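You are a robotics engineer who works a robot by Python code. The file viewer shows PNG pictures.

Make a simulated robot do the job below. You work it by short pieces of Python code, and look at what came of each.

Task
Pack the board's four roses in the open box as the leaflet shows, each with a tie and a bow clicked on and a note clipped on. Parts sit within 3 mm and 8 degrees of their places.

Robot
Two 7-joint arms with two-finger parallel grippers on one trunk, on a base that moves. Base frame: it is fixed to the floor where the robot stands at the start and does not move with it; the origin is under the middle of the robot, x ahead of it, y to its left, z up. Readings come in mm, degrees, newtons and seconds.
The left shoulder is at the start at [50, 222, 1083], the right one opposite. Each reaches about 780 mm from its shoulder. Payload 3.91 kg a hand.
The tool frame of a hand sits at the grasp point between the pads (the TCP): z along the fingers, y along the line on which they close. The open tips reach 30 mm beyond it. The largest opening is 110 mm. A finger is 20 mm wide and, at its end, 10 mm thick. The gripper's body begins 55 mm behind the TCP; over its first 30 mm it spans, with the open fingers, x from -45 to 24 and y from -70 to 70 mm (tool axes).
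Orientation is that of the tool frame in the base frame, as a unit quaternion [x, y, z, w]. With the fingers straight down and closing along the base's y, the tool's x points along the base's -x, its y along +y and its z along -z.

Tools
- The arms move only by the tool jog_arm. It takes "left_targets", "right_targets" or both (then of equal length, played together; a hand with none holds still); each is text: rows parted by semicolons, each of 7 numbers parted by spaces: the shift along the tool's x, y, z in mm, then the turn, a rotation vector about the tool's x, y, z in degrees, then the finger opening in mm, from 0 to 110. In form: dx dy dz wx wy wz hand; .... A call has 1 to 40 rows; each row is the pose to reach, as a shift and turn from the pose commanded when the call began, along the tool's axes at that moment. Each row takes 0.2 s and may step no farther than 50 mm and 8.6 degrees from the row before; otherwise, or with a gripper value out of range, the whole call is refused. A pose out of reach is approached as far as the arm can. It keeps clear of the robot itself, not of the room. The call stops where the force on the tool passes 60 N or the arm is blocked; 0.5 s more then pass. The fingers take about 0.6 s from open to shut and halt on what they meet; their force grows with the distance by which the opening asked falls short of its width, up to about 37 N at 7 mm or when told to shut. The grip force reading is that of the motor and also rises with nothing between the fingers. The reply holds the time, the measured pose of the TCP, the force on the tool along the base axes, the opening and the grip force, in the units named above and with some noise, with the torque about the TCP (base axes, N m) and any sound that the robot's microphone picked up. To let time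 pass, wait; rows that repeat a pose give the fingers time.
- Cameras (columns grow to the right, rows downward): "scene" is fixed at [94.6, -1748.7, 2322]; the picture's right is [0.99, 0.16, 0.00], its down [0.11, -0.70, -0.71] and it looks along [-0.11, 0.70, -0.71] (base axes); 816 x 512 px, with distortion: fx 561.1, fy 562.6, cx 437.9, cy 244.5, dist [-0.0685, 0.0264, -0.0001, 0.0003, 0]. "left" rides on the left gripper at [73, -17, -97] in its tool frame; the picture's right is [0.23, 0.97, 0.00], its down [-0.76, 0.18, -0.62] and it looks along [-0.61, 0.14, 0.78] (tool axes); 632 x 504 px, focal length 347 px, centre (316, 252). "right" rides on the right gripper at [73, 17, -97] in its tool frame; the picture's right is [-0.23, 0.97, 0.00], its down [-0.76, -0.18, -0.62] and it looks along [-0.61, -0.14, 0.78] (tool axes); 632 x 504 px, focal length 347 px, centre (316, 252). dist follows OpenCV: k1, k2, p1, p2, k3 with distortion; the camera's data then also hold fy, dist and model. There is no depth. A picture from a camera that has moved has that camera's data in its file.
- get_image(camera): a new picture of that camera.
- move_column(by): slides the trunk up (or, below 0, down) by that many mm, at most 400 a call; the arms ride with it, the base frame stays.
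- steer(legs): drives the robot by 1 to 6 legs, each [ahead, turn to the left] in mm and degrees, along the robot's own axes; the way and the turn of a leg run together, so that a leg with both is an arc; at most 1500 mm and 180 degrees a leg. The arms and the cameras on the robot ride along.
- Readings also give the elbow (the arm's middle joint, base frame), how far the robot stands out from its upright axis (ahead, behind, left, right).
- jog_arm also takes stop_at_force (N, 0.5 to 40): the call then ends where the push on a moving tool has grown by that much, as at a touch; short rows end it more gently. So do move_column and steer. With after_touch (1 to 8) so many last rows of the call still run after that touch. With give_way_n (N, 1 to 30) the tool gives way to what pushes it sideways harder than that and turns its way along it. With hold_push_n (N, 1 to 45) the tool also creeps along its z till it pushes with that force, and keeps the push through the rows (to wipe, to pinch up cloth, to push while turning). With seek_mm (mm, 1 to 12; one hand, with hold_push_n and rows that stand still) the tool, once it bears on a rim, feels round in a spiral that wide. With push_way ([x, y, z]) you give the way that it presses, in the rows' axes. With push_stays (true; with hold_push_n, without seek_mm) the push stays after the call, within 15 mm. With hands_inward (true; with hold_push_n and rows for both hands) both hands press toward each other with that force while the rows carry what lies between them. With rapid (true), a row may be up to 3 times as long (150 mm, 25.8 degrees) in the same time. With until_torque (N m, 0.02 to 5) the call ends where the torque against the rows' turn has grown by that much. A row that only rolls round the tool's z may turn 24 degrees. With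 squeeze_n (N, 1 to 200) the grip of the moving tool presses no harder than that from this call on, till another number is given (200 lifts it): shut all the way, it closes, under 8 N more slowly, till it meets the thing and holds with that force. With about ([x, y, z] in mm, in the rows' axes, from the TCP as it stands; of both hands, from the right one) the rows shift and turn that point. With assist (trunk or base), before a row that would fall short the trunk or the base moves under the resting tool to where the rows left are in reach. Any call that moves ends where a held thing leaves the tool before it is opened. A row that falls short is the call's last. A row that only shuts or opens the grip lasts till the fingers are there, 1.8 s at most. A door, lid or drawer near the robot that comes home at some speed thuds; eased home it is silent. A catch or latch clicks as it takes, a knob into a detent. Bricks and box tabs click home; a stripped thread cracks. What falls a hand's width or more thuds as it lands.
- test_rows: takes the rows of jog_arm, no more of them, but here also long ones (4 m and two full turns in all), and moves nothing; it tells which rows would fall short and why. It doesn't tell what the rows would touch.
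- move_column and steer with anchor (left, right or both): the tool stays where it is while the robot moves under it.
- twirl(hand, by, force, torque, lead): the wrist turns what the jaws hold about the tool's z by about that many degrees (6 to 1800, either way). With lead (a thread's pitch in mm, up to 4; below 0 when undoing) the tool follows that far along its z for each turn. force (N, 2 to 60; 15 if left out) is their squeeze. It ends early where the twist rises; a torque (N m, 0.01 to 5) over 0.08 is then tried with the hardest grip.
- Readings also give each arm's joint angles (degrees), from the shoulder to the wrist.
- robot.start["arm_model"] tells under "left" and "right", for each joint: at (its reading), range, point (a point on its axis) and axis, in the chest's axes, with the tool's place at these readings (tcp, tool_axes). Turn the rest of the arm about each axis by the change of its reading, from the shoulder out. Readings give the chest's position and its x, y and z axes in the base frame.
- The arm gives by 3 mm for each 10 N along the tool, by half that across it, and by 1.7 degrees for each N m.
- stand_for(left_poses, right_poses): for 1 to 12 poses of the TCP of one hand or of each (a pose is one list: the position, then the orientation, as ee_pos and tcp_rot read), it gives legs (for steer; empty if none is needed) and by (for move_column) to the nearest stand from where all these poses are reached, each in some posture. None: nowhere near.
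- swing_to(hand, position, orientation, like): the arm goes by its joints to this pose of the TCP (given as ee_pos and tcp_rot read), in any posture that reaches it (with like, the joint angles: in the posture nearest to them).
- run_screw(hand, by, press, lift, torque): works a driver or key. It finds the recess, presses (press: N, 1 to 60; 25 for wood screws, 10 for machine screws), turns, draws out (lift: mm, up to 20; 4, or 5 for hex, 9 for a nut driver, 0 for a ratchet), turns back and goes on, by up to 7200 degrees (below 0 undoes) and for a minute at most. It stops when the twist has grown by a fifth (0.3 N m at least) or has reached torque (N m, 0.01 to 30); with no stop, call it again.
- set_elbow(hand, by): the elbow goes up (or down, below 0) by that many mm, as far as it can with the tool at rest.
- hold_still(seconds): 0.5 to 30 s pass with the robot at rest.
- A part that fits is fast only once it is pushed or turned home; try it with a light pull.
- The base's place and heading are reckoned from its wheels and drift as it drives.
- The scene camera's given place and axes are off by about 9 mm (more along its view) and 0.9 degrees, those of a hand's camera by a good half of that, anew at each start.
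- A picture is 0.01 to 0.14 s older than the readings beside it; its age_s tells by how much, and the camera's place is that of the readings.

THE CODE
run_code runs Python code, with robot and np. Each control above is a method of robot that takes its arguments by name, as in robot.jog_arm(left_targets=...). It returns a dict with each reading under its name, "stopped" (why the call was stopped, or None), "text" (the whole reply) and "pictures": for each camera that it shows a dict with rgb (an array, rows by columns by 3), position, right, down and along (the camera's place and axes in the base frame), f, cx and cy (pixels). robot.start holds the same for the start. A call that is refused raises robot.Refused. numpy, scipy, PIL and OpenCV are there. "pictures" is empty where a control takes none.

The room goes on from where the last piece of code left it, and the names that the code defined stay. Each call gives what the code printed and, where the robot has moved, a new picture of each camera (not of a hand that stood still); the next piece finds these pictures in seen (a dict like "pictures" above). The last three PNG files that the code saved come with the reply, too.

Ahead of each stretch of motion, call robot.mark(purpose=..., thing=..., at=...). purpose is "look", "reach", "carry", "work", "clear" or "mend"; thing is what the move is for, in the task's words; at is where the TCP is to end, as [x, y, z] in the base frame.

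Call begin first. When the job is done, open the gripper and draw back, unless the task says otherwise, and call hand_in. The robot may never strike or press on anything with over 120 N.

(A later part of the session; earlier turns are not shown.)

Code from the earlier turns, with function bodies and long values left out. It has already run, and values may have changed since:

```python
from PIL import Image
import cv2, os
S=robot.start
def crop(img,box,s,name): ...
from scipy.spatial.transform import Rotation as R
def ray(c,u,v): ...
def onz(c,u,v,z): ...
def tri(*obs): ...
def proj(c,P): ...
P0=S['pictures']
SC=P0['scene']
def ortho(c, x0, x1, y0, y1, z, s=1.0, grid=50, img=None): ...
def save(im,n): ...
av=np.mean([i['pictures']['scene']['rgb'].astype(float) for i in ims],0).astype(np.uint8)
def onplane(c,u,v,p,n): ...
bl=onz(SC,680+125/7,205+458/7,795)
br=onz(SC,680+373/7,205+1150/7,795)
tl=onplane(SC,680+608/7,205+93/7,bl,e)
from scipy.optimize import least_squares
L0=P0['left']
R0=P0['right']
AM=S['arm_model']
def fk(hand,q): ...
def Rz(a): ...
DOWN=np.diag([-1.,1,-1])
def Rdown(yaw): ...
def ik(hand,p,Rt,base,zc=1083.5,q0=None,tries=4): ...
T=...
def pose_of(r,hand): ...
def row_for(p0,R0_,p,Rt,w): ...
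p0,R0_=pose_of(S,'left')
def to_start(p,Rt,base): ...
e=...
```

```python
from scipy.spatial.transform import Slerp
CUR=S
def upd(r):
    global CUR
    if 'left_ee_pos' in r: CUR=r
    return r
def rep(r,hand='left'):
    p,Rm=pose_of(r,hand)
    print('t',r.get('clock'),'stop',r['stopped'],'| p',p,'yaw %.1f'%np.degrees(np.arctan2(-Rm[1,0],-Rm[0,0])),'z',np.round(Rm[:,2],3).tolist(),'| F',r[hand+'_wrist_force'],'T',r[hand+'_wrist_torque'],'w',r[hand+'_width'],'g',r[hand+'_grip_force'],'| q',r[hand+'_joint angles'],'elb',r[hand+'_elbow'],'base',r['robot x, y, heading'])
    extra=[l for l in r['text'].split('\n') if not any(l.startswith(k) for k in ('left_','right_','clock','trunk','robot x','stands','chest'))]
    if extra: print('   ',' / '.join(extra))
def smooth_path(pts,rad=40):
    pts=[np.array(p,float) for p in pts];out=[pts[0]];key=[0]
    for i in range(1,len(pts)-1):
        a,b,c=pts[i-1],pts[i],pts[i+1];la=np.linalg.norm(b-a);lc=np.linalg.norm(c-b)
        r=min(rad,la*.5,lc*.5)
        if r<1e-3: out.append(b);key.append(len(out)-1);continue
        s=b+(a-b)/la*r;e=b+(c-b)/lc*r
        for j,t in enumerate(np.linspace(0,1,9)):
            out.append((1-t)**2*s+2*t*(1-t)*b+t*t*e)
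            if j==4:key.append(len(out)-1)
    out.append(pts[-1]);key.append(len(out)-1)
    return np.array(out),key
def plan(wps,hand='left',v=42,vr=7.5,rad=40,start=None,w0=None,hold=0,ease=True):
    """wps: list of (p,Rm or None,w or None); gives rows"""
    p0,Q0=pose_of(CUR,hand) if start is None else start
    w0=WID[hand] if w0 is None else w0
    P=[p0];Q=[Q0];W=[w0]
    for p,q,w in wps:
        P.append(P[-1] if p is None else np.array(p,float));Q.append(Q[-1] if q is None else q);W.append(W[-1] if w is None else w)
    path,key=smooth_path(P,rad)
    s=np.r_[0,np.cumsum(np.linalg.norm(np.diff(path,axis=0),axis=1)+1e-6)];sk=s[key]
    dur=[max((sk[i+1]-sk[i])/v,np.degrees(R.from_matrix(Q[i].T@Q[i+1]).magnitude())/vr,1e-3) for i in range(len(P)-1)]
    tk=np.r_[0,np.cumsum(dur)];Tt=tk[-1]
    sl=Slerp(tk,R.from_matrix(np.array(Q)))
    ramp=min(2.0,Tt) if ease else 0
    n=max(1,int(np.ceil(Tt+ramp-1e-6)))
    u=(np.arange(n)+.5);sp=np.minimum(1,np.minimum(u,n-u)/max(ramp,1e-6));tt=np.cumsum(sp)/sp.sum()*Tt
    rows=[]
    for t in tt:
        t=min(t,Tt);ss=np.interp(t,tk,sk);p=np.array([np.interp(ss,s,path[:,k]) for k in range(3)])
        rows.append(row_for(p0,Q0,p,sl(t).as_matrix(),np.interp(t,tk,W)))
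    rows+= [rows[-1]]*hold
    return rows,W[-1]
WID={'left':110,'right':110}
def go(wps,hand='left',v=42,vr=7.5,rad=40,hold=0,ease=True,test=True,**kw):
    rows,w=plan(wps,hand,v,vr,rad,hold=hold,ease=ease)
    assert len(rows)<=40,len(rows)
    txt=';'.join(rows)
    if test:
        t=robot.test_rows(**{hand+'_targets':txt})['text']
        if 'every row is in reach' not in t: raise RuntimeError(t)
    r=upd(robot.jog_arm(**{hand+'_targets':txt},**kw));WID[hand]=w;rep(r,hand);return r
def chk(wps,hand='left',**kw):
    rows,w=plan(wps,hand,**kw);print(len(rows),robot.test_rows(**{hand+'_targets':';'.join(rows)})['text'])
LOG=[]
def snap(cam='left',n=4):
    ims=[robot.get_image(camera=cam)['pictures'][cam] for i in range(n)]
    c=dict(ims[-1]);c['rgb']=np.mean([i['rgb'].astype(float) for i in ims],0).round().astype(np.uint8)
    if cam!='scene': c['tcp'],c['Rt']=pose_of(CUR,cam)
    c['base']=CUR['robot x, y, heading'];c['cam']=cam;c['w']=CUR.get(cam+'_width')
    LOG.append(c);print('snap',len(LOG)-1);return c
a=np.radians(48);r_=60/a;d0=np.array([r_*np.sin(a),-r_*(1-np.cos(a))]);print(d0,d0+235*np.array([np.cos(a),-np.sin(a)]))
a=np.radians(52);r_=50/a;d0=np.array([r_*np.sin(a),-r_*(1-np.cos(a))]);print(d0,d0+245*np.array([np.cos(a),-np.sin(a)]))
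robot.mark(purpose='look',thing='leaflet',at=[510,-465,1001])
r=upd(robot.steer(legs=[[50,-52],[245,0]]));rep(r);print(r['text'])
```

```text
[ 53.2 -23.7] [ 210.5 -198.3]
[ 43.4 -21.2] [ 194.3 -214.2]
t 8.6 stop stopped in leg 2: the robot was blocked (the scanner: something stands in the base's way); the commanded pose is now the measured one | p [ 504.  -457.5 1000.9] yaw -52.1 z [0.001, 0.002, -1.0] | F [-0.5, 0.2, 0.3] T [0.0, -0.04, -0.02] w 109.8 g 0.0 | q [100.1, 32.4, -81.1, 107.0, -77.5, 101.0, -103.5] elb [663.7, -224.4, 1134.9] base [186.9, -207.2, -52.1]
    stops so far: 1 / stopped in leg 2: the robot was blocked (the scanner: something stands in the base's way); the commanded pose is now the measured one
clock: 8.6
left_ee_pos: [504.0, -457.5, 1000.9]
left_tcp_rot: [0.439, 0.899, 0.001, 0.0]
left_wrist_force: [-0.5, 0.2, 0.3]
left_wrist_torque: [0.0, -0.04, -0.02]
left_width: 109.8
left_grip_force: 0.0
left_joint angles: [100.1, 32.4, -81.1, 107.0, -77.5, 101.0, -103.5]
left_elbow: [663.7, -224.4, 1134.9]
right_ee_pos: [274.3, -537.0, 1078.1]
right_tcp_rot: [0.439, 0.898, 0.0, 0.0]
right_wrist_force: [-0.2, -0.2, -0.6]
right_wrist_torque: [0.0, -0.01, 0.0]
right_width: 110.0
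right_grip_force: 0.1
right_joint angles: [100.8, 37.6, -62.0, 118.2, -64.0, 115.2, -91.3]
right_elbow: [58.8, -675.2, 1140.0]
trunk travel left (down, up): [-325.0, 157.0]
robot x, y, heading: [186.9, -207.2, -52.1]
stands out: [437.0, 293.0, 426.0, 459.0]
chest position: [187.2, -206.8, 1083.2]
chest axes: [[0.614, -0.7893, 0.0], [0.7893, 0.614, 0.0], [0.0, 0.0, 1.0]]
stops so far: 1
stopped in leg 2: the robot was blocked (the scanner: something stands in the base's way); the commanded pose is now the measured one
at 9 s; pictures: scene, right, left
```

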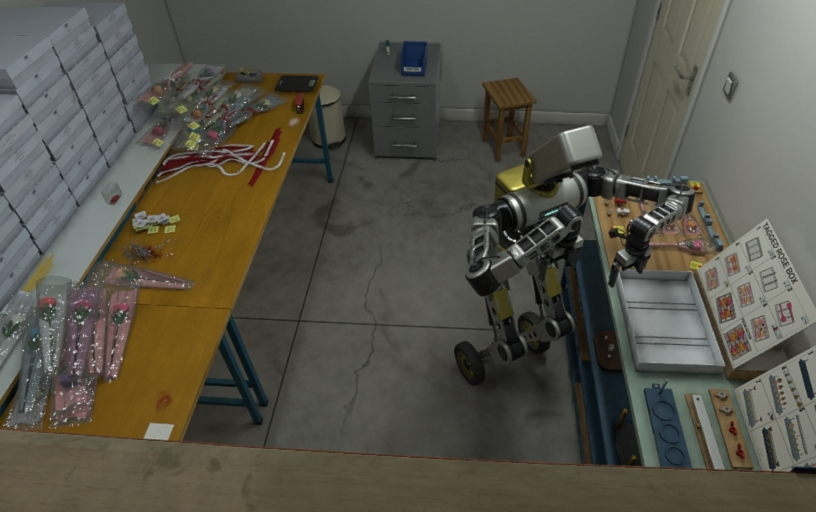

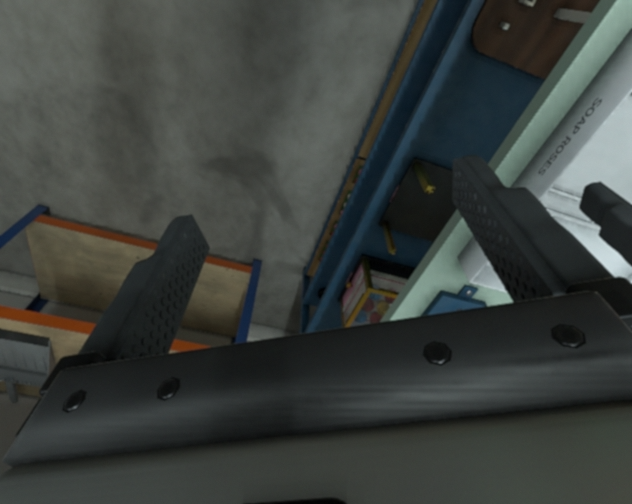

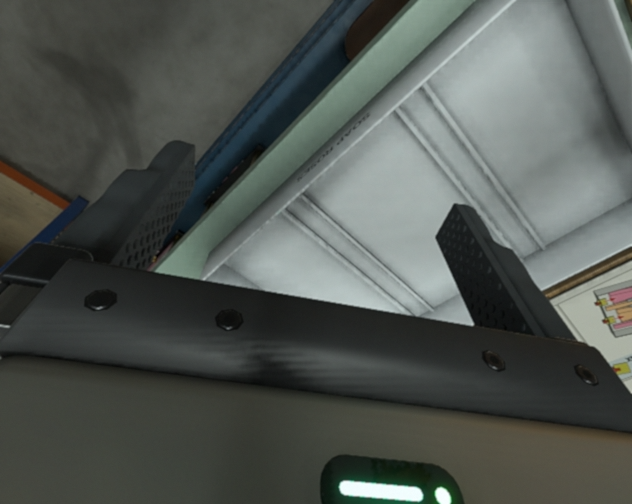

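```python
c=snap()
CAMP=np.array([73,-17,-97.]);CAMR=c['Rt'].T@np.array([c['right'],c['down'],c['along']]).T
print(c['Rt'].T@(c['position']-c['tcp']),np.round(CAMR,4).tolist())
up=(tl-bl)/np.linalg.norm(tl-bl);nrm=np.cross(up,e);print(nrm*100)
def lookpose(X,D,view,right,px=(316,130)):
    view=np.array(view,float);view/=np.linalg.norm(view);right=np.array(right,float);right-=view*(right@view);right/=np.linalg.norm(right)
    A=np.array([right,np.cross(view,right),view]).T
    d=np.array([(px[0]-316)/347,(px[1]-252)/347,1]);d/=np.linalg.norm(d)
    rr=np.array([1,0,0])-d*d[0];rr/=np.linalg.norm(rr);B=np.array([rr,np.cross(d,rr),d]).T
    Rc=A@B.T;Rt=Rc@CAMR.T;cp=np.array(X)-view*D
    return cp-Rt@CAMP,Rt
ctr=(br+tl)/2
p,Q=lookpose(ctr,300,-nrm,e,(316,150));print(p,np.round(Q,2).tolist(),(p-ctr)@nrm)
chk([(p,Q,None)])
```

```text
snap 0
[ 73.9 -15.6 -96.5] [[0.2266, -0.7608, -0.6081], [0.9739, 0.1778, 0.1406], [0.0012, -0.6241, 0.7813]]
[ -268.3 25520.1 -1352.3]
[ 898.4 -241.2  942.3] [[0.82, 0.49, 0.29], [0.35, -0.03, -0.93], [-0.45, 0.87, -0.2]] 46475.06253515558
17 left hand would fall short: row 10, 17 (row 10: joint 7 at its end (1 is at the shoulder); short by 9.0 mm and 2.0 degrees; another posture of the arm reaches the last pose; with assist the robot looks for a place from which the rows are in reach)
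at 9 s; pictures: scene
```

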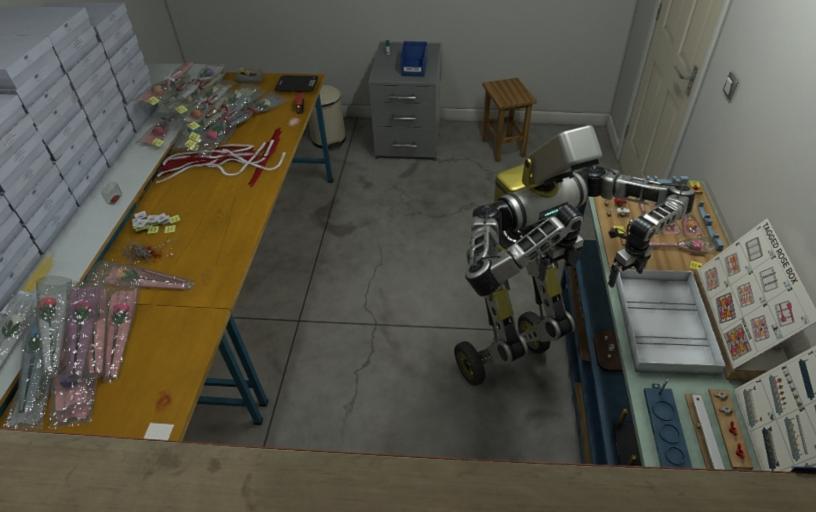

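```python
eL=(bl-br)/np.linalg.norm(bl-br);nrm=np.cross(eL,up);nrm*=-np.sign(nrm[0]);print(nrm*100)
for i in range(3):
    r=robot.get_image(camera='left');k=r['pictures']['left'];print(r['text'],k['position'].tolist(),k['along'].tolist())
p,Q=lookpose(ctr,300,-nrm,eL,(316,150));print(p,np.round(Q,2).tolist(),(p-ctr)@nrm)
chk([(p,Q,None)])
```

```text
[-87.1  -9.3  48.3]
taken [446.2, -409.0, 1097.4] [0.4855, -0.3917, -0.7816]
taken [446.2, -409.0, 1097.4] [0.4855, -0.3917, -0.7816]
taken [446.2, -409.0, 1097.4] [0.4855, -0.3917, -0.7816]
[ 781.8 -438.9 1046.4] [[-0.78, 0.07, 0.62], [0.14, 0.99, 0.07], [-0.61, 0.14, -0.78]] 181.84627830163694
10 every row is in reach
at 9 s; pictures: scene
```

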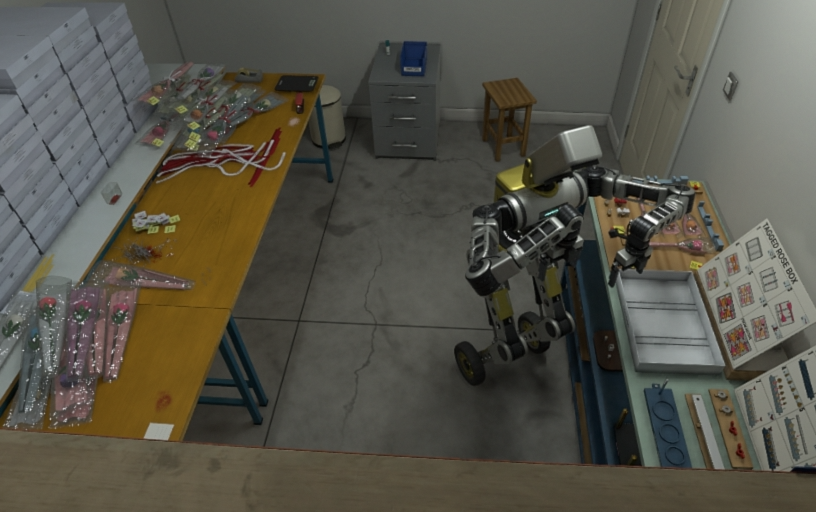

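```python
robot.mark(purpose='look',thing='leaflet',at=p.tolist())
r=go([(p,Q,None)],test=False)
c=snap(n=8)
im=Image.fromarray(c['rgb'][:360]).rotate(180);im.resize((im.width*2+316,im.height*2+180),Image.LANCZOS).save('a.png')
```

```text
t 10.9 stop None | p [ 781.9 -439.1 1047.7] yaw -10.4 z [0.624, 0.064, -0.779] | F [-1.0, 0.5, -0.5] T [-0.01, -0.03, 0.03] w 109.8 g 0.0 | q [110.6, 43.1, -99.1, 87.9, -114.0, 102.2, -96.6] elb [675.2, -164.0, 1160.6] base [186.9, -207.2, -52.1]
    left joints allow a turn about the tool's z of: [80.0, -270.0] / stops so far: 1
snap 1
at 11 s; pictures: scene, left, a.png
```

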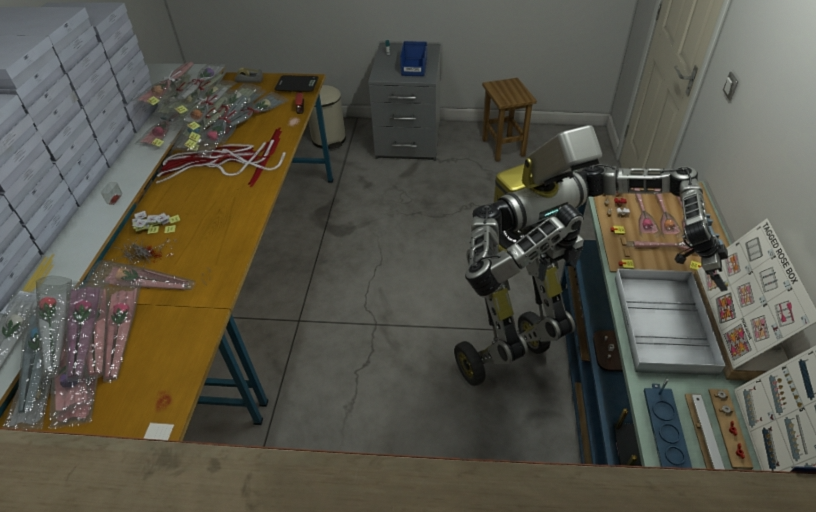

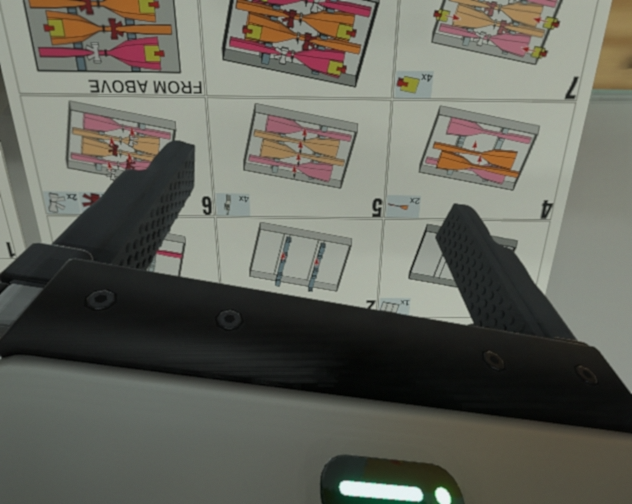

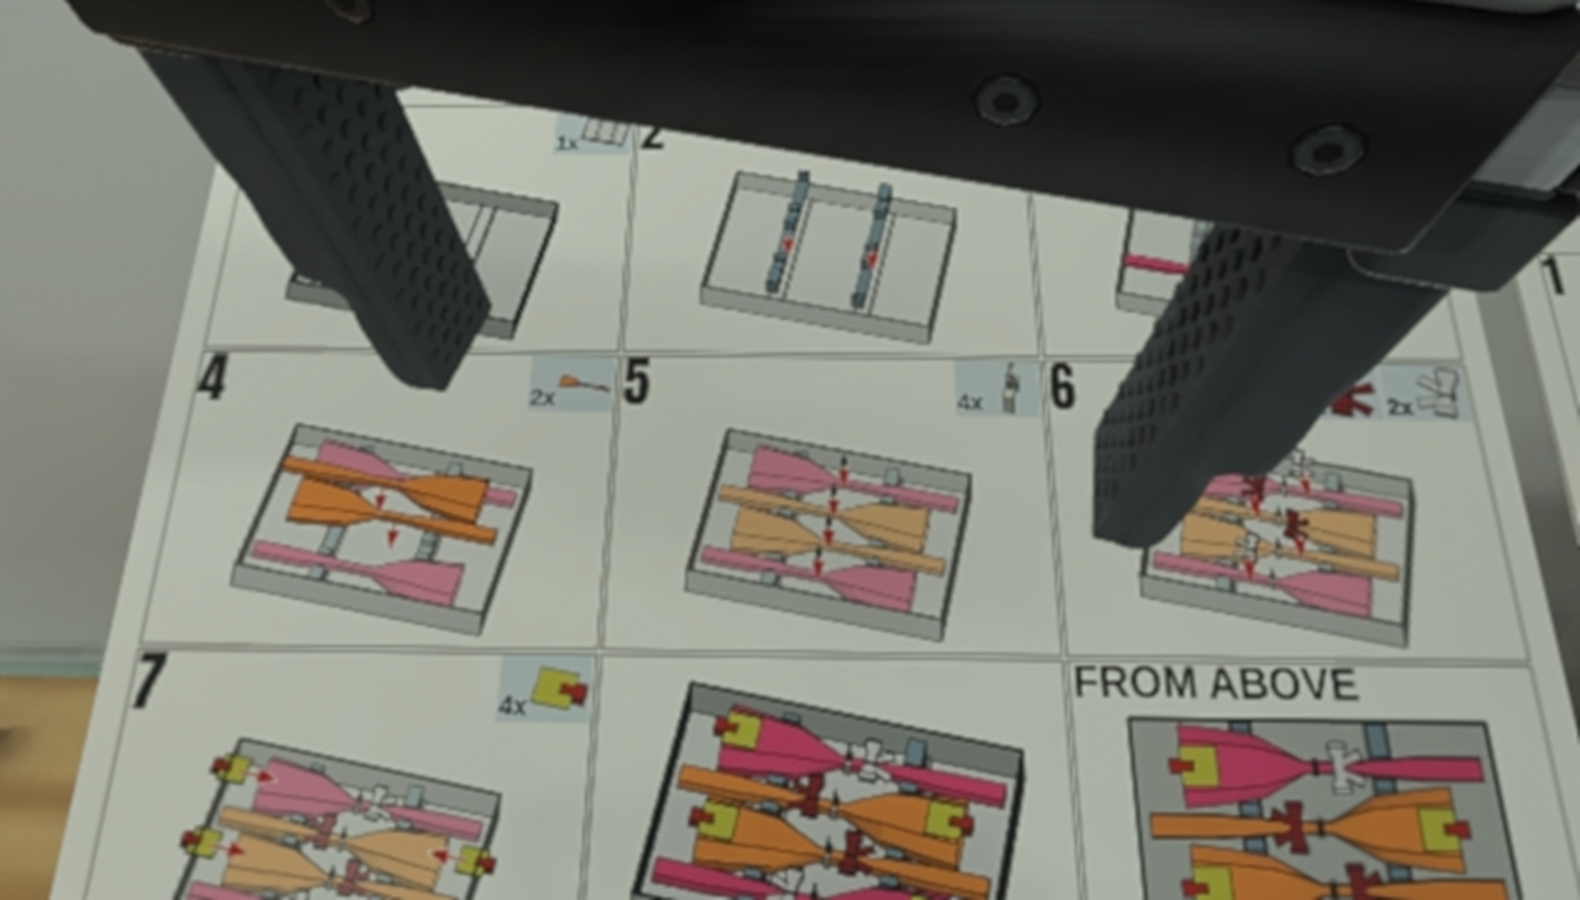

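```python
def rect(c,o,ex,ey,a0,a1,b0,b1,s):
    A,B=np.meshgrid(np.arange(a0,a1,1/s),np.arange(b1,b0,-1/s))
    Pw=np.array(o)+A.reshape(-1,1)*ex+B.reshape(-1,1)*ey
    uv=proj(c,Pw).astype(np.float32)
    return cv2.remap(c['rgb'],uv[:,0].reshape(A.shape),uv[:,1].reshape(A.shape),cv2.INTER_LANCZOS4)
save(rect(LOG[1],bl,-eL,up,130,300,170,290,7),'a.png')
X=onplane(LOG[1],200,35,bl,nrm);print(X,(X-bl)@-eL,(X-bl)@up)
p,Q=lookpose(X,200,-nrm+np.array([0,0,-.15]),eL,(330,105));print(p,np.round(Q,2).tolist(),(p-ctr)@nrm,[(p+Q@[x,y,30]-ctr)@nrm for x in (-10,10) for y in(-65,65)],p+Q@[90,-17,-97])
robot.mark(purpose='look',thing='leaflet',at=p.tolist())
r=go([(p,Q,None)])
c=snap(n=8)
save(rect(c,bl,-eL,up,130,440,-10,130,5),'b.png')
```

```text
[ 893.1 -516.2  855.5] 302.76587828469445 69.06766469515279
[ 850.7 -524.9  943.4] [[-0.78, 0.1, 0.62], [0.15, 0.99, 0.03], [-0.61, 0.12, -0.78]] 80.20704412941238 [np.float64(56.80626152062123), np.float64(40.934979516799636), np.float64(64.14028633344553), np.float64(48.26900432962393)] [ 718.7 -530.9  962.2]
t 12.7 stop None | p [ 850.7 -524.7  942.5] yaw -11.4 z [0.623, 0.036, -0.781] | F [0.0, 0.0, -1.3] T [-0.01, 0.0, 0.0] w 109.8 g 0.0 | q [95.9, 26.6, -101.7, 53.3, -118.9, 81.3, -105.9] elb [651.1, -258.7, 1106.7] base [186.9, -207.2, -52.1]
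    left joints allow a turn about the tool's z of: [70.0, -290.0] / stops so far: 1
snap 2
at 13 s; pictures: scene, left, a.png, b.png
```

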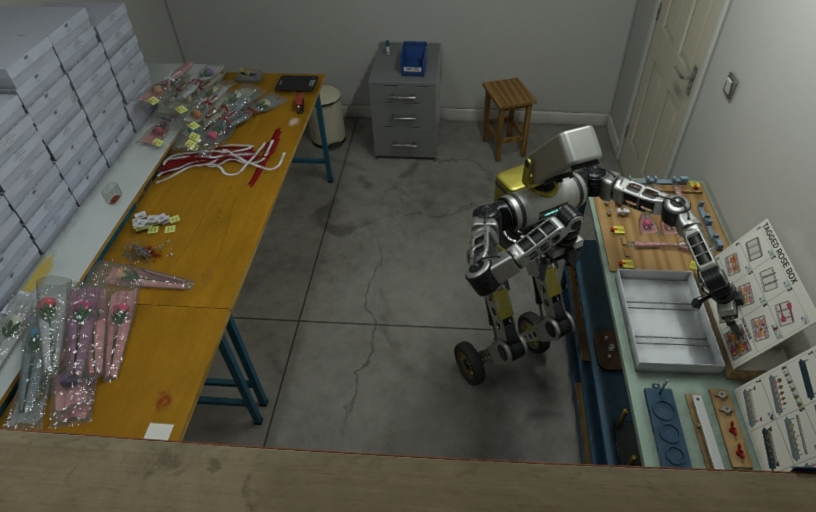

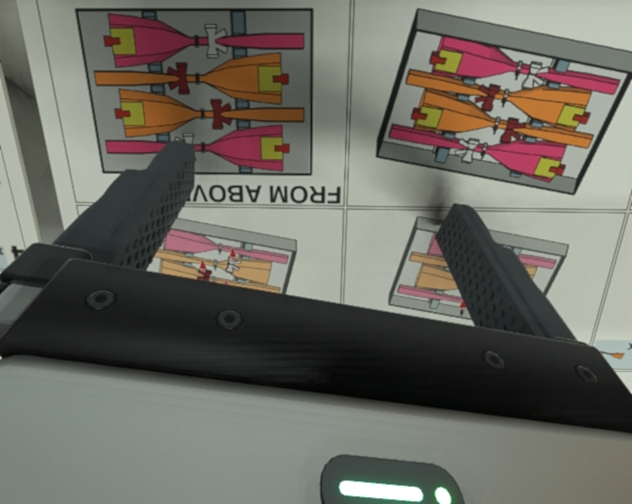

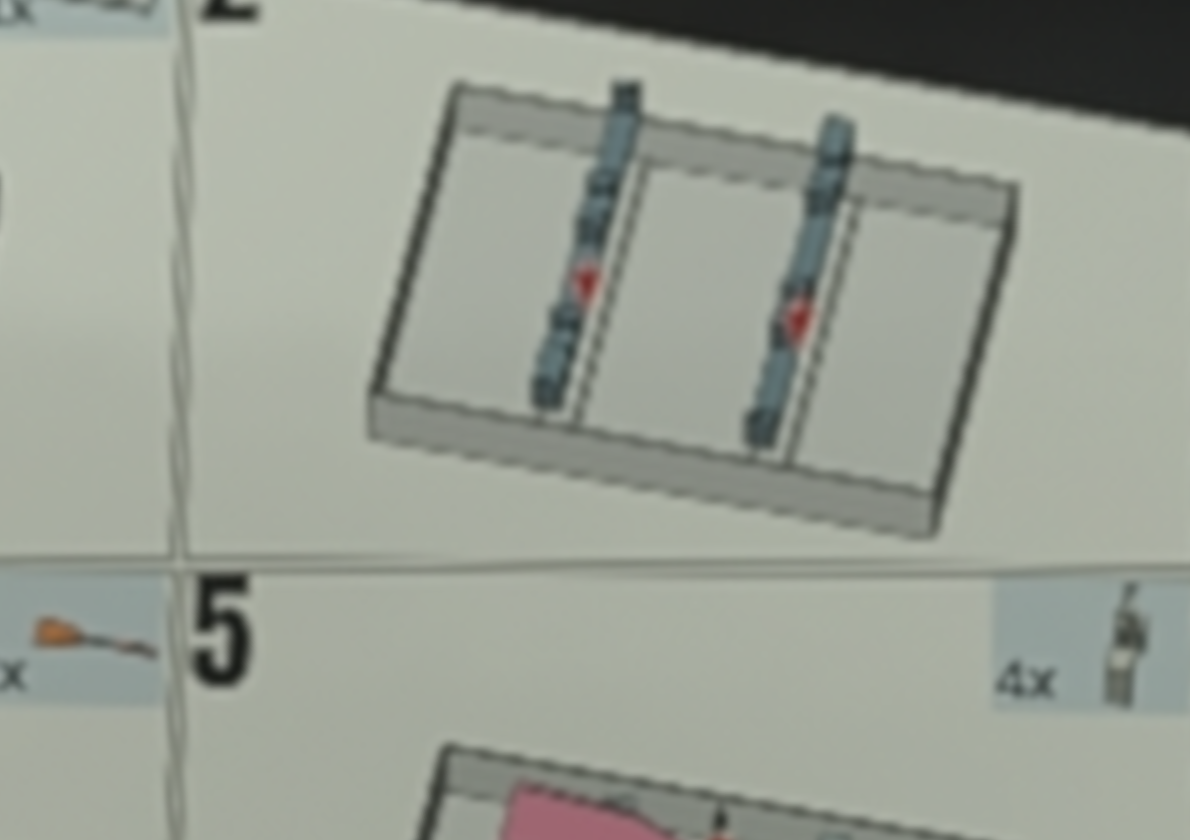

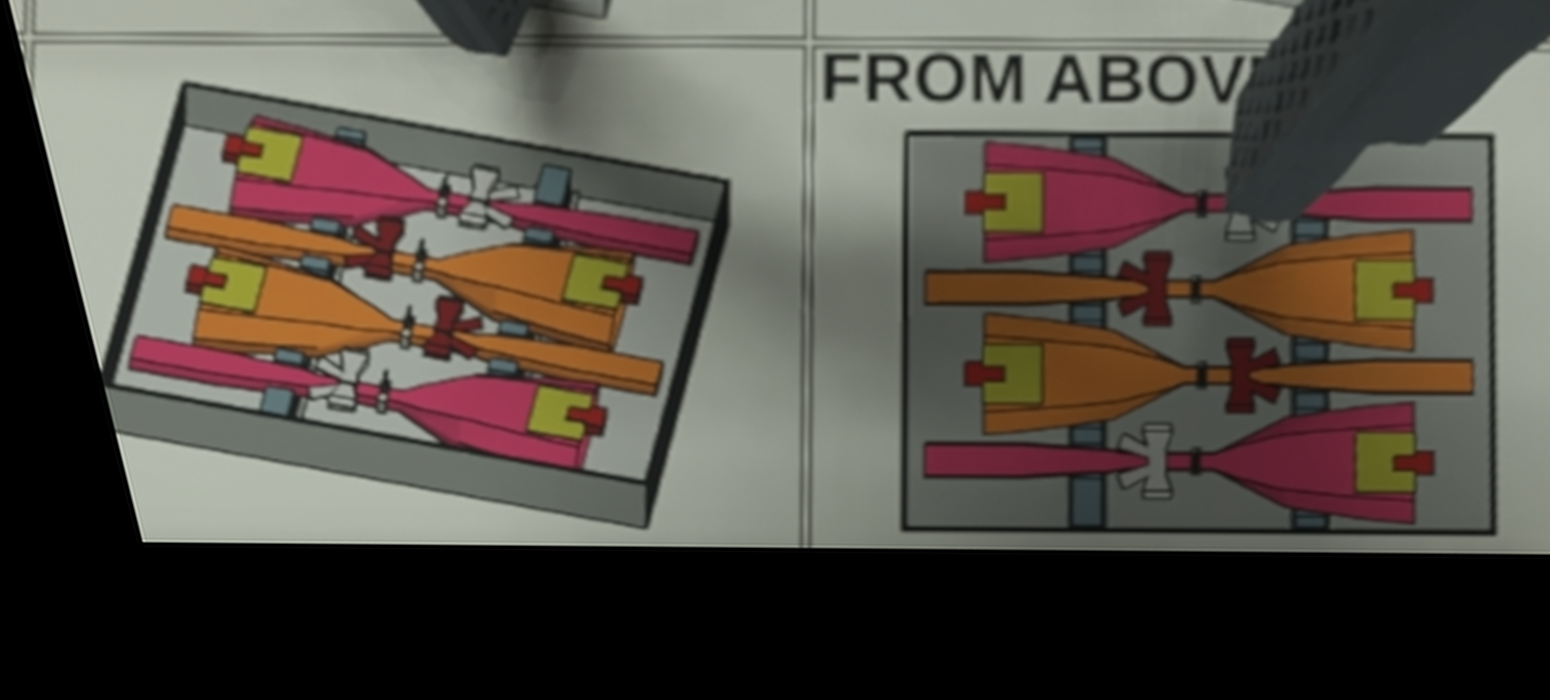

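```python
save(rect(LOG[2],bl,-eL,up,305,435,18,110,12),'a.png')
save(rect(LOG[2],bl,-eL,up,145,280,18,120,11),'b.png')
save(rect(LOG[1],bl,-eL,up,0,150,30,110,9),'c.png')
```

```text
at 13 s; pictures: a.png, b.png, c.png
```

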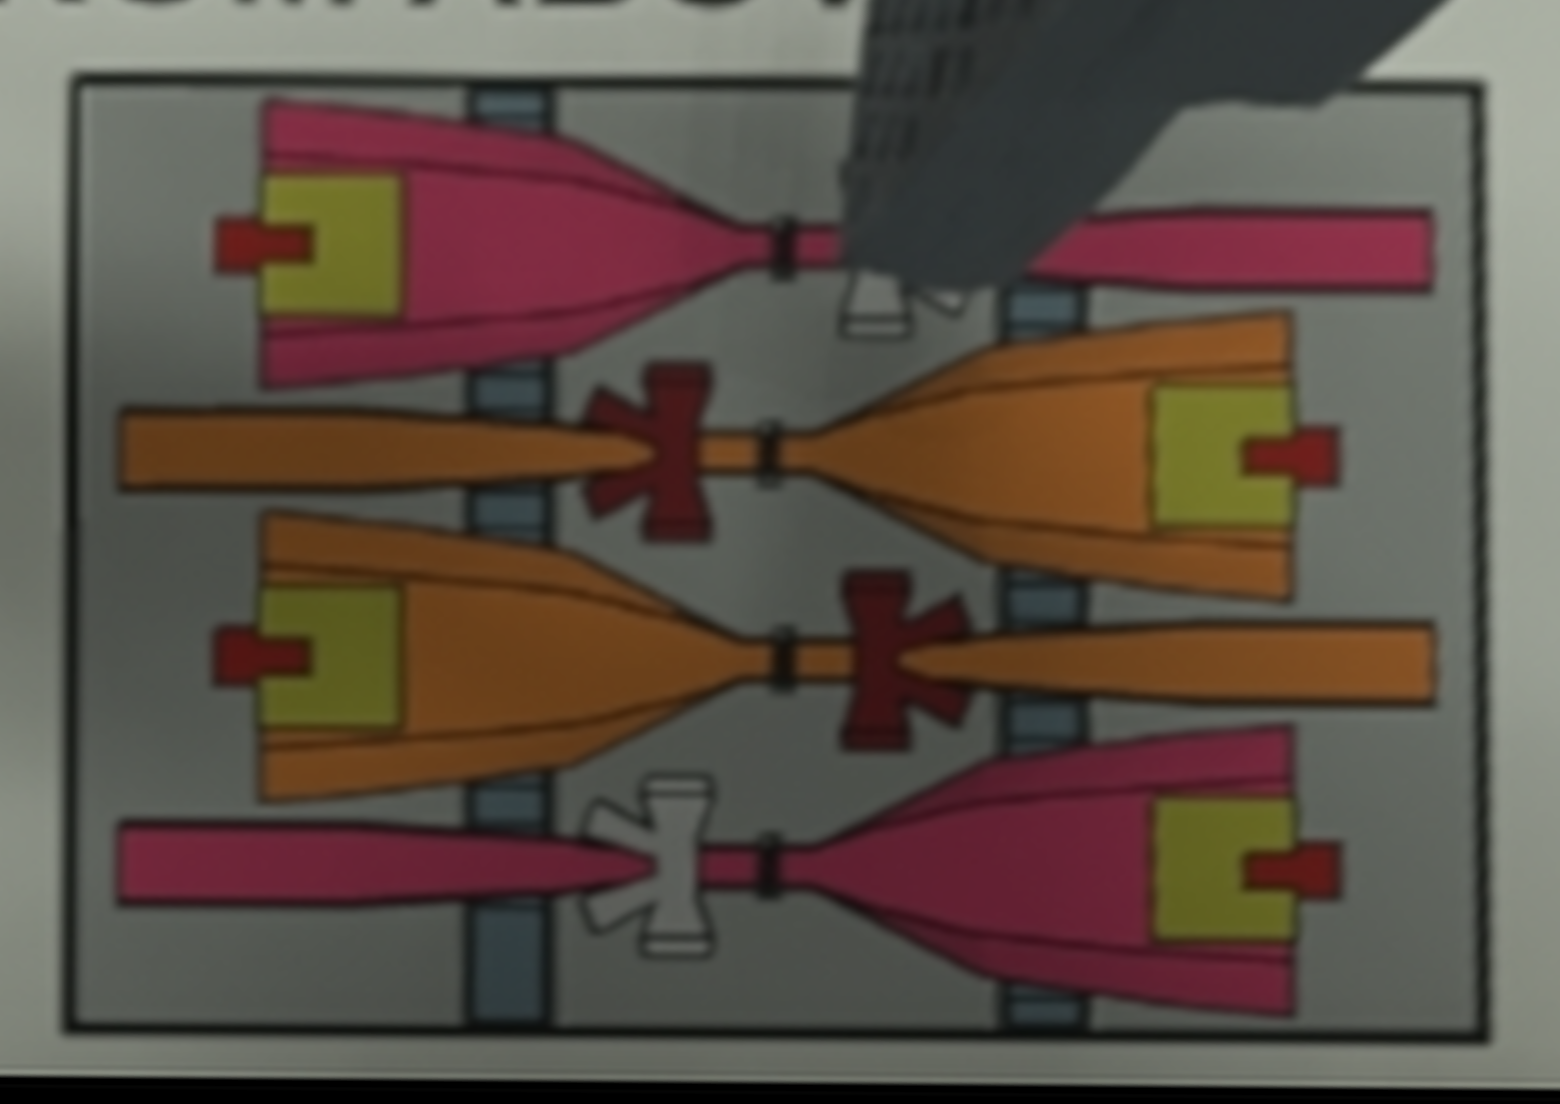

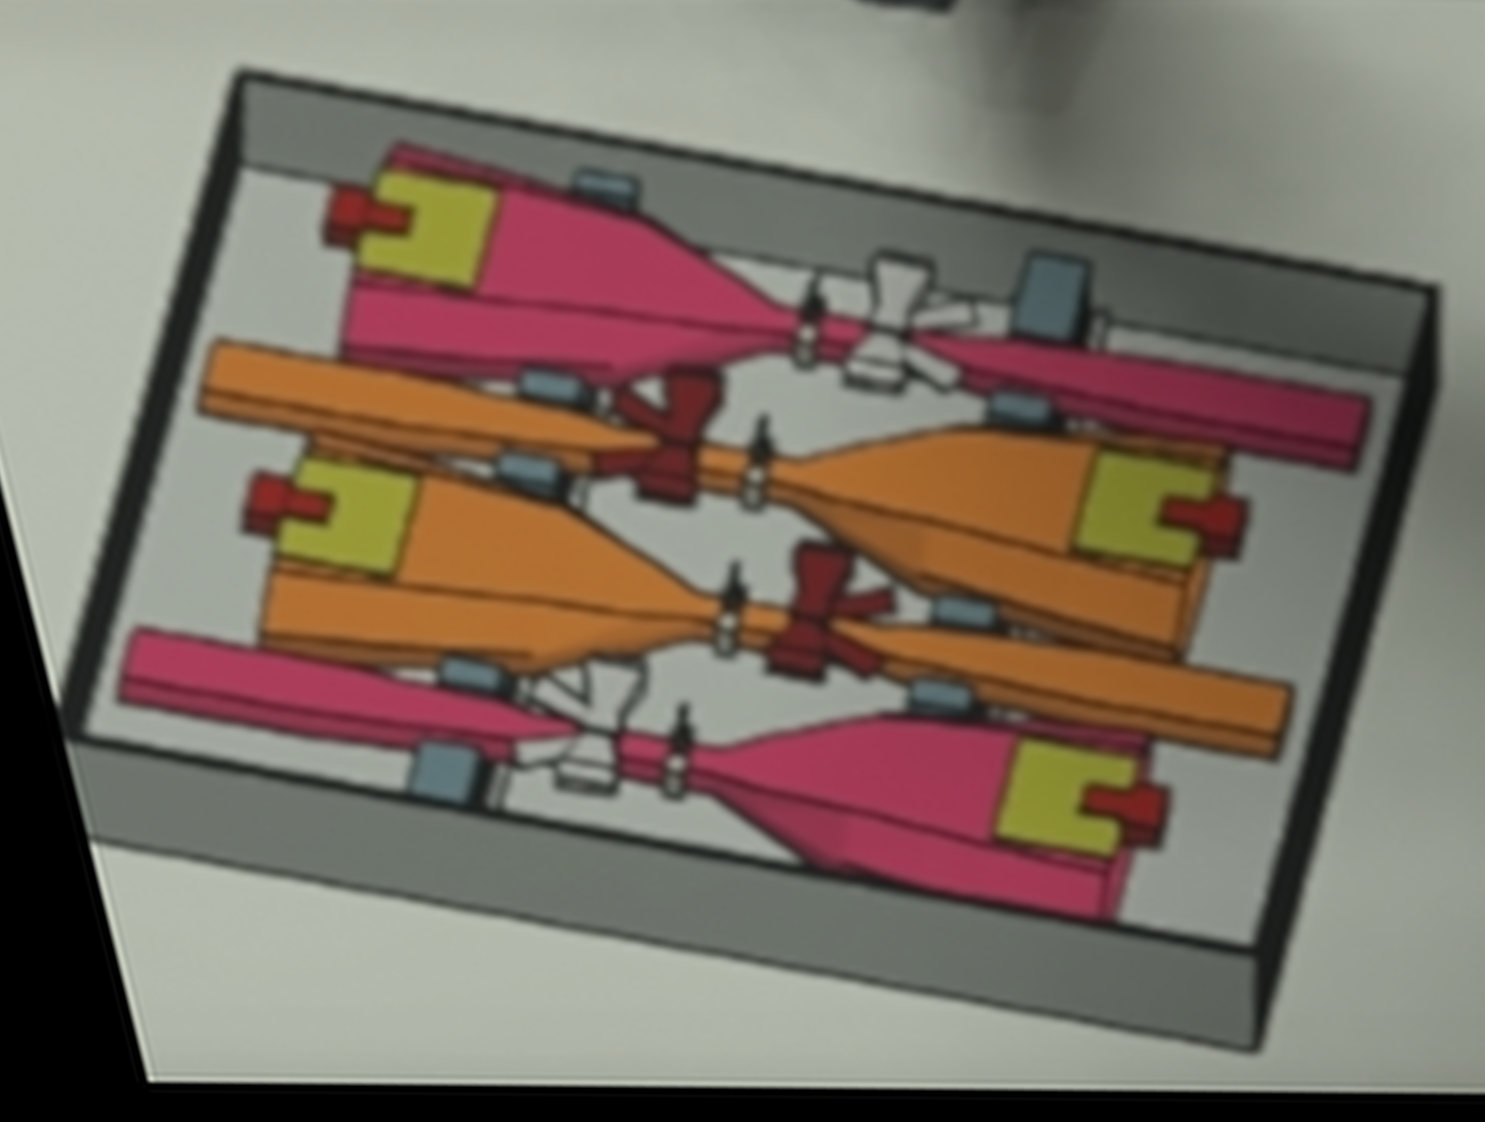

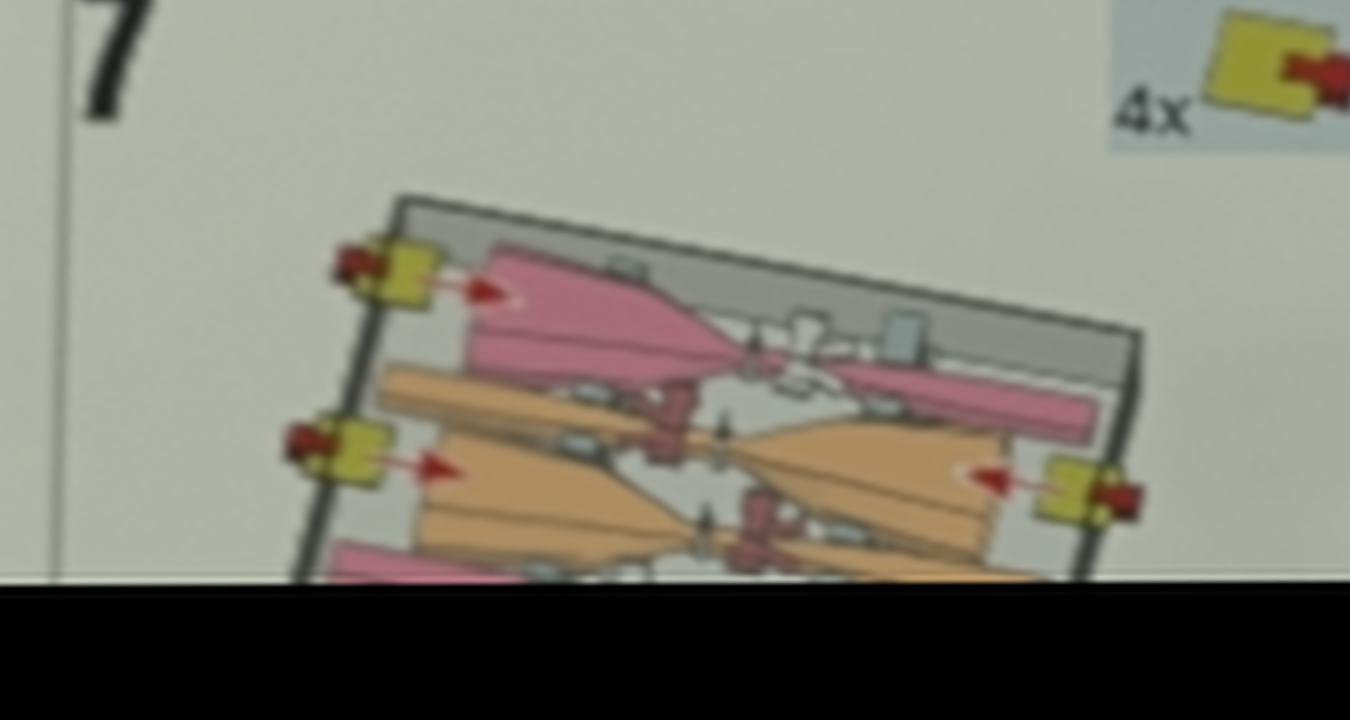

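```python
for c in LOG+[dict(L0,tcp=pose_of(S,'left')[0],Rt=pose_of(S,'left')[1])]:
    A=np.array([c['right'],c['down'],c['along']]).T
    print(np.round(c['Rt'].T@(c['position']-c['tcp']),2).tolist(),np.round(R.from_matrix(CAMR.T@c['Rt'].T@A).as_rotvec(degrees=True),2).tolist(), np.round(c['tcp']-c['position']+A@CAMR.T@CAMP,1))
TC=dict(position=CAMP,right=CAMR[:,0],down=CAMR[:,1],along=CAMR[:,2],f=347,cx=316,cy=252)
print(proj(TC,[[x,y,30] for y in(-55,55,-65,65) for x in (10,-10)]))
def zoom(c,u0,v0,u1,v1,s,name=None,pts=None,step=10,gain=1.0,gam=1.0):
    src=c['rgb'] if isinstance(c,dict) else c
    im=cv2.resize(src[v0:v1,u0:u1],None,fx=s,fy=s,interpolation=cv2.INTER_CUBIC)
    im=np.clip(255*(im/255.)**gam*gain,0,255).astype(np.uint8)
    for u in range((u0//step+1)*step,u1,step):
        x=int((u-u0+.5)*s);cv2.line(im,(x,0),(x,6),(0,255,255),1);cv2.putText(im,str(u),(x-12,18),0,0.38,(0,255,255),1)
    for v in range((v0//step+1)*step,v1,step):
        y=int((v-v0+.5)*s);cv2.line(im,(0,y),(6,y),(0,255,255),1);cv2.putText(im,str(v),(8,y+4),0,0.38,(0,255,255),1)
    if pts is not None:
        for u,v in pts: cv2.drawMarker(im,(int(round((u-u0+.5)*s-.5)),int(round((v-v0+.5)*s-.5))),(0,255,0),cv2.MARKER_CROSS,9,1)
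    if name: save(im,name)
    return im
pp=proj(TC,[[x,y,30] for y in(-55,55,-65,65) for x in (10,-10)])
save(np.hstack([zoom(LOG[1],130,125,210,215,8,pts=pp,gam=.6),zoom(LOG[1],420,190,500,280,8,pts=pp,gam=.6)]),'a.png')
```

```text
[73.87, -15.58, -96.46] [-0.0, 0.0, 0.0] [-0.6 -1.6  0.5]
[74.34, -17.02, -94.93] [0.1, 0.08, 0.0] [-0.2 -0.5  2.6]
[72.91, -15.93, -95.39] [0.12, 0.11, -0.08] [-1.1 -1.3  1.3]
[72.73, -14.05, -96.95] [0.19, 0.14, 0.09] [ 0.1 -3.2  0.3]
[[181.8 152. ]
 [182.2 197. ]
 [447.6 208.4]
 [427.8 244.8]
 [154.5 146.2]
 [157.2 192.2]
 [469.  213. ]
 [447.7 248.7]]
at 13 s; pictures: a.png
```

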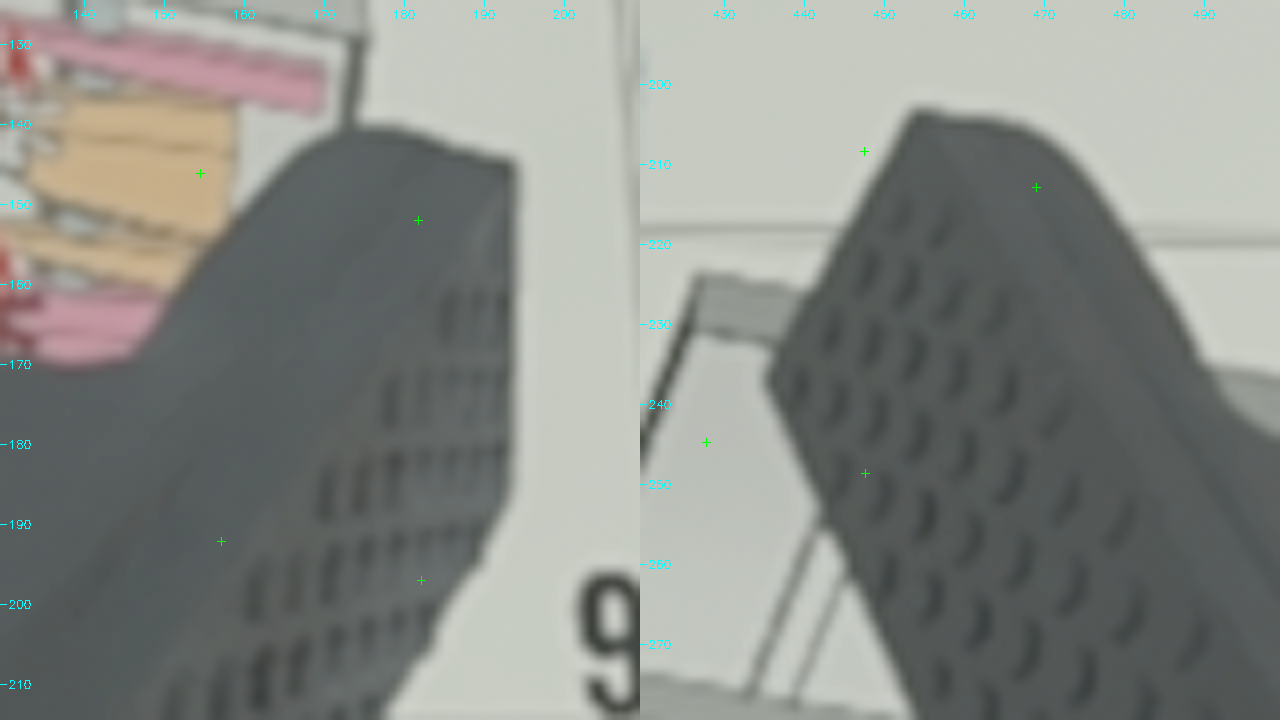

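```python
print(CUR['text'])
for i in range(3):
    r=upd(robot.hold_still(seconds=0.5));k=robot.get_image(camera='left')['pictures']['left'];kr=robot.get_image(camera='right')['pictures']['right']
    print(r['left_ee_pos'],r['left_tcp_rot'],k['position'].tolist(),k['along'].tolist(),r['left_joint angles'],r['chest position'],r['robot x, y, heading'],r['right_ee_pos'],kr['position'].tolist())
print(LOG[2]['position'].tolist(),LOG[2]['along'].tolist())
```

```text
clock: 12.7
left_ee_pos: [850.7, -524.7, 942.5]
left_tcp_rot: [0.068, 0.941, 0.043, 0.328]
left_wrist_force: [0.0, 0.0, -1.3]
left_wrist_torque: [-0.01, 0.0, 0.0]
left_width: 109.8
left_grip_force: 0.0
left_joint angles: [95.9, 26.6, -101.7, 53.3, -118.9, 81.3, -105.9]
left_elbow: [651.1, -258.7, 1106.7]
right_ee_pos: [274.3, -536.9, 1078.1]
right_tcp_rot: [0.439, 0.898, 0.0, 0.0]
right_wrist_force: [0.6, -0.1, -0.3]
right_wrist_torque: [-0.01, -0.01, -0.04]
right_width: 110.0
right_grip_force: 0.1
right_joint angles: [100.8, 37.6, -62.0, 118.2, -64.0, 115.2, -91.3]
right_elbow: [58.8, -675.2, 1140.0]
left joints allow a turn about the tool's z of: [70.0, -290.0]
trunk travel left (down, up): [-325.0, 157.0]
robot x, y, heading: [186.9, -207.2, -52.1]
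stands out: [722.0, 293.0, 404.0, 459.0]
chest position: [187.2, -206.7, 1083.2]
chest axes: [[0.614, -0.7893, 0.0], [0.7893, 0.614, 0.0], [0.0, 0.0, 1.0]]
stops so far: 1
[850.6, -524.7, 942.8] [0.069, 0.941, 0.042, 0.328] [733.0, -532.4, 970.7] [0.9722, 0.0736, -0.2226] [95.9, 26.7, -101.7, 53.4, -118.9, 81.3, -105.9] [187.2, -206.8, 1083.2] [186.9, -207.2, -52.1] [274.3, -537.0, 1078.0] [244.1, -469.4, 1176.7]
[850.7, -524.6, 942.8] [0.069, 0.941, 0.042, 0.328] [733.1, -532.4, 970.7] [0.9721, 0.0739, -0.2226] [95.9, 26.7, -101.7, 53.4, -118.9, 81.3, -105.9] [187.2, -206.8, 1083.2] [186.9, -207.2, -52.1] [274.3, -537.0, 1078.1] [244.1, -469.4, 1176.7]
[850.7, -524.6, 942.8] [0.069, 0.941, 0.042, 0.328] [733.1, -532.4, 970.6] [0.9721, 0.074, -0.2227] [95.9, 26.7, -101.7, 53.4, -118.9, 81.3, -105.9] [187.2, -206.8, 1083.2] [186.9, -207.2, -52.1] [274.3, -537.0, 1078.1] [244.1, -469.4, 1176.7]
[733.1, -532.5, 970.4] [0.9721, 0.074, -0.2226]
at 14 s; pictures: scene
```

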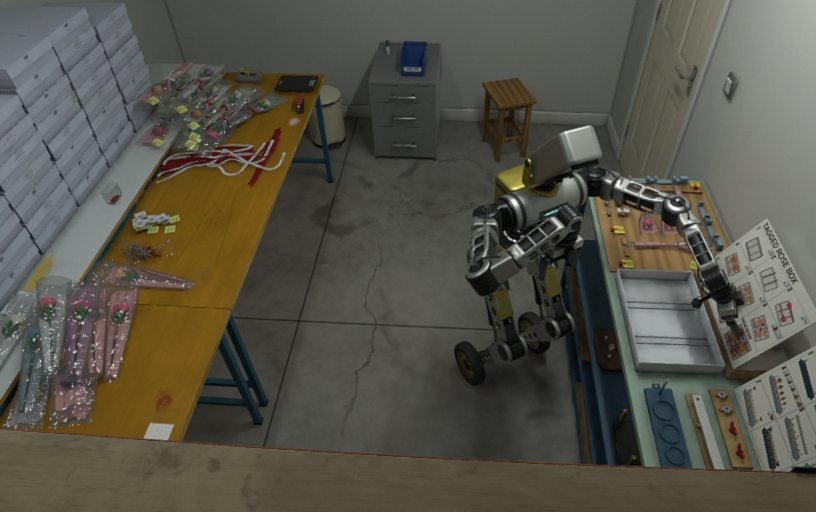

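```python
def cam_tcp(c):
    A=np.array([c['right'],c['down'],c['along']]).T;Rt=A@CAMR.T
    u,_,vt=np.linalg.svd(Rt);Rt=u@vt
    return np.array(c['position'])-Rt@CAMP,Rt
def meas():
    k=robot.get_image(camera='left')['pictures']['left'];a,Qa=cam_tcp(k);b,Qb=pose_of(CUR,'left')
    return (a+b)/2,R.from_matrix([Qa,Qb]).mean().as_matrix()
CMD=meas()
def go(wps,v=42,vr=7.5,rad=40,hold=0,ease=True,test=False,quiet=False,**kw):
    global CMD
    rows,w=plan(wps,'left',v,vr,rad,hold=hold,ease=ease,start=CMD)
    assert len(rows)<=40,len(rows)
    txt=';'.join(rows)
    if test:
        t=robot.test_rows(left_targets=txt)['text']
        if 'every row is in reach' not in t: raise RuntimeError(t)
    r=upd(robot.jog_arm(left_targets=txt,**kw));WID['left']=w
    x=np.array(rows[-1].split(),float)
    CMD=(CMD[0]+CMD[1]@x[:3],CMD[1]@R.from_rotvec(x[3:6],degrees=True).as_matrix())
    m=meas()
    if not quiet: rep(r)
    print('    cmd',CMD[0],'meas-cmd',m[0]-CMD[0],np.round(R.from_matrix(m[1]@CMD[1].T).as_rotvec(degrees=True),2).tolist())
    if r['stopped'] or 'hold_push_n' in kw or 'give_way_n' in kw: CMD=m
    return r
def chk(wps,**kw):
    rows,w=plan(wps,'left',start=CMD,**kw);print(len(rows),robot.test_rows(left_targets=';'.join(rows[:40]))['text'])
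def snap(cam='left',n=4):
    ims=[robot.get_image(camera=cam)['pictures'][cam] for i in range(n)]
    c=dict(ims[-1]);c['rgb']=np.mean([i['rgb'].astype(float) for i in ims],0).round().astype(np.uint8)
    if cam!='scene': c['tcp'],c['Rt']=pose_of(CUR,cam)
    c['cmd']=CMD;c['q']=CUR.get(cam+'_joint angles');c['chest']=CUR['chest position']
    c['base']=CUR['robot x, y, heading'];c['cam']=cam;c['w']=CUR.get(cam+'_width')
    LOG.append(c);print('snap',len(LOG)-1);return c
V1=([735,-525,1010],Rdown(75),110);V2=([770,-130,1010],Rdown(125),110);V3=([760,290,930],Rdown(186),70)
chk([V1,V2,V3,([748,305,805],None,None)],v=49,vr=8.5)
robot.mark(purpose='reach',thing='first rack',at=[748,305,810])
r=go([V1],test=True);c=snap()
```

```text
32 left hand would fall short: row 27 (row 27: joint 2, 7 at its end (1 is at the shoulder); short by 28.0 mm and 194.0 degrees; another posture of the arm reaches the last pose; with assist the robot looks for a place from which the rows are in reach)
t 17.6 stop None | p [ 733.7 -525.6 1011.3] yaw 75.2 z [0.002, 0.001, -1.0] | F [0.0, 0.4, 0.3] T [0.04, 0.01, -0.02] w 109.8 g 0.0 | q [98.1, 25.0, -79.8, 48.8, -93.5, 105.2, -28.7] elb [651.0, -260.5, 1127.2] base [186.9, -207.2, -52.1]
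    left joints allow a turn about the tool's z of: [140.0, -200.0] / stops so far: 1
    cmd [ 735. -525. 1010.] meas-cmd [-1.5 -0.1  0.6] [0.02, -0.01, 0.14]
snap 3
at 18 s; pictures: scene, left
```

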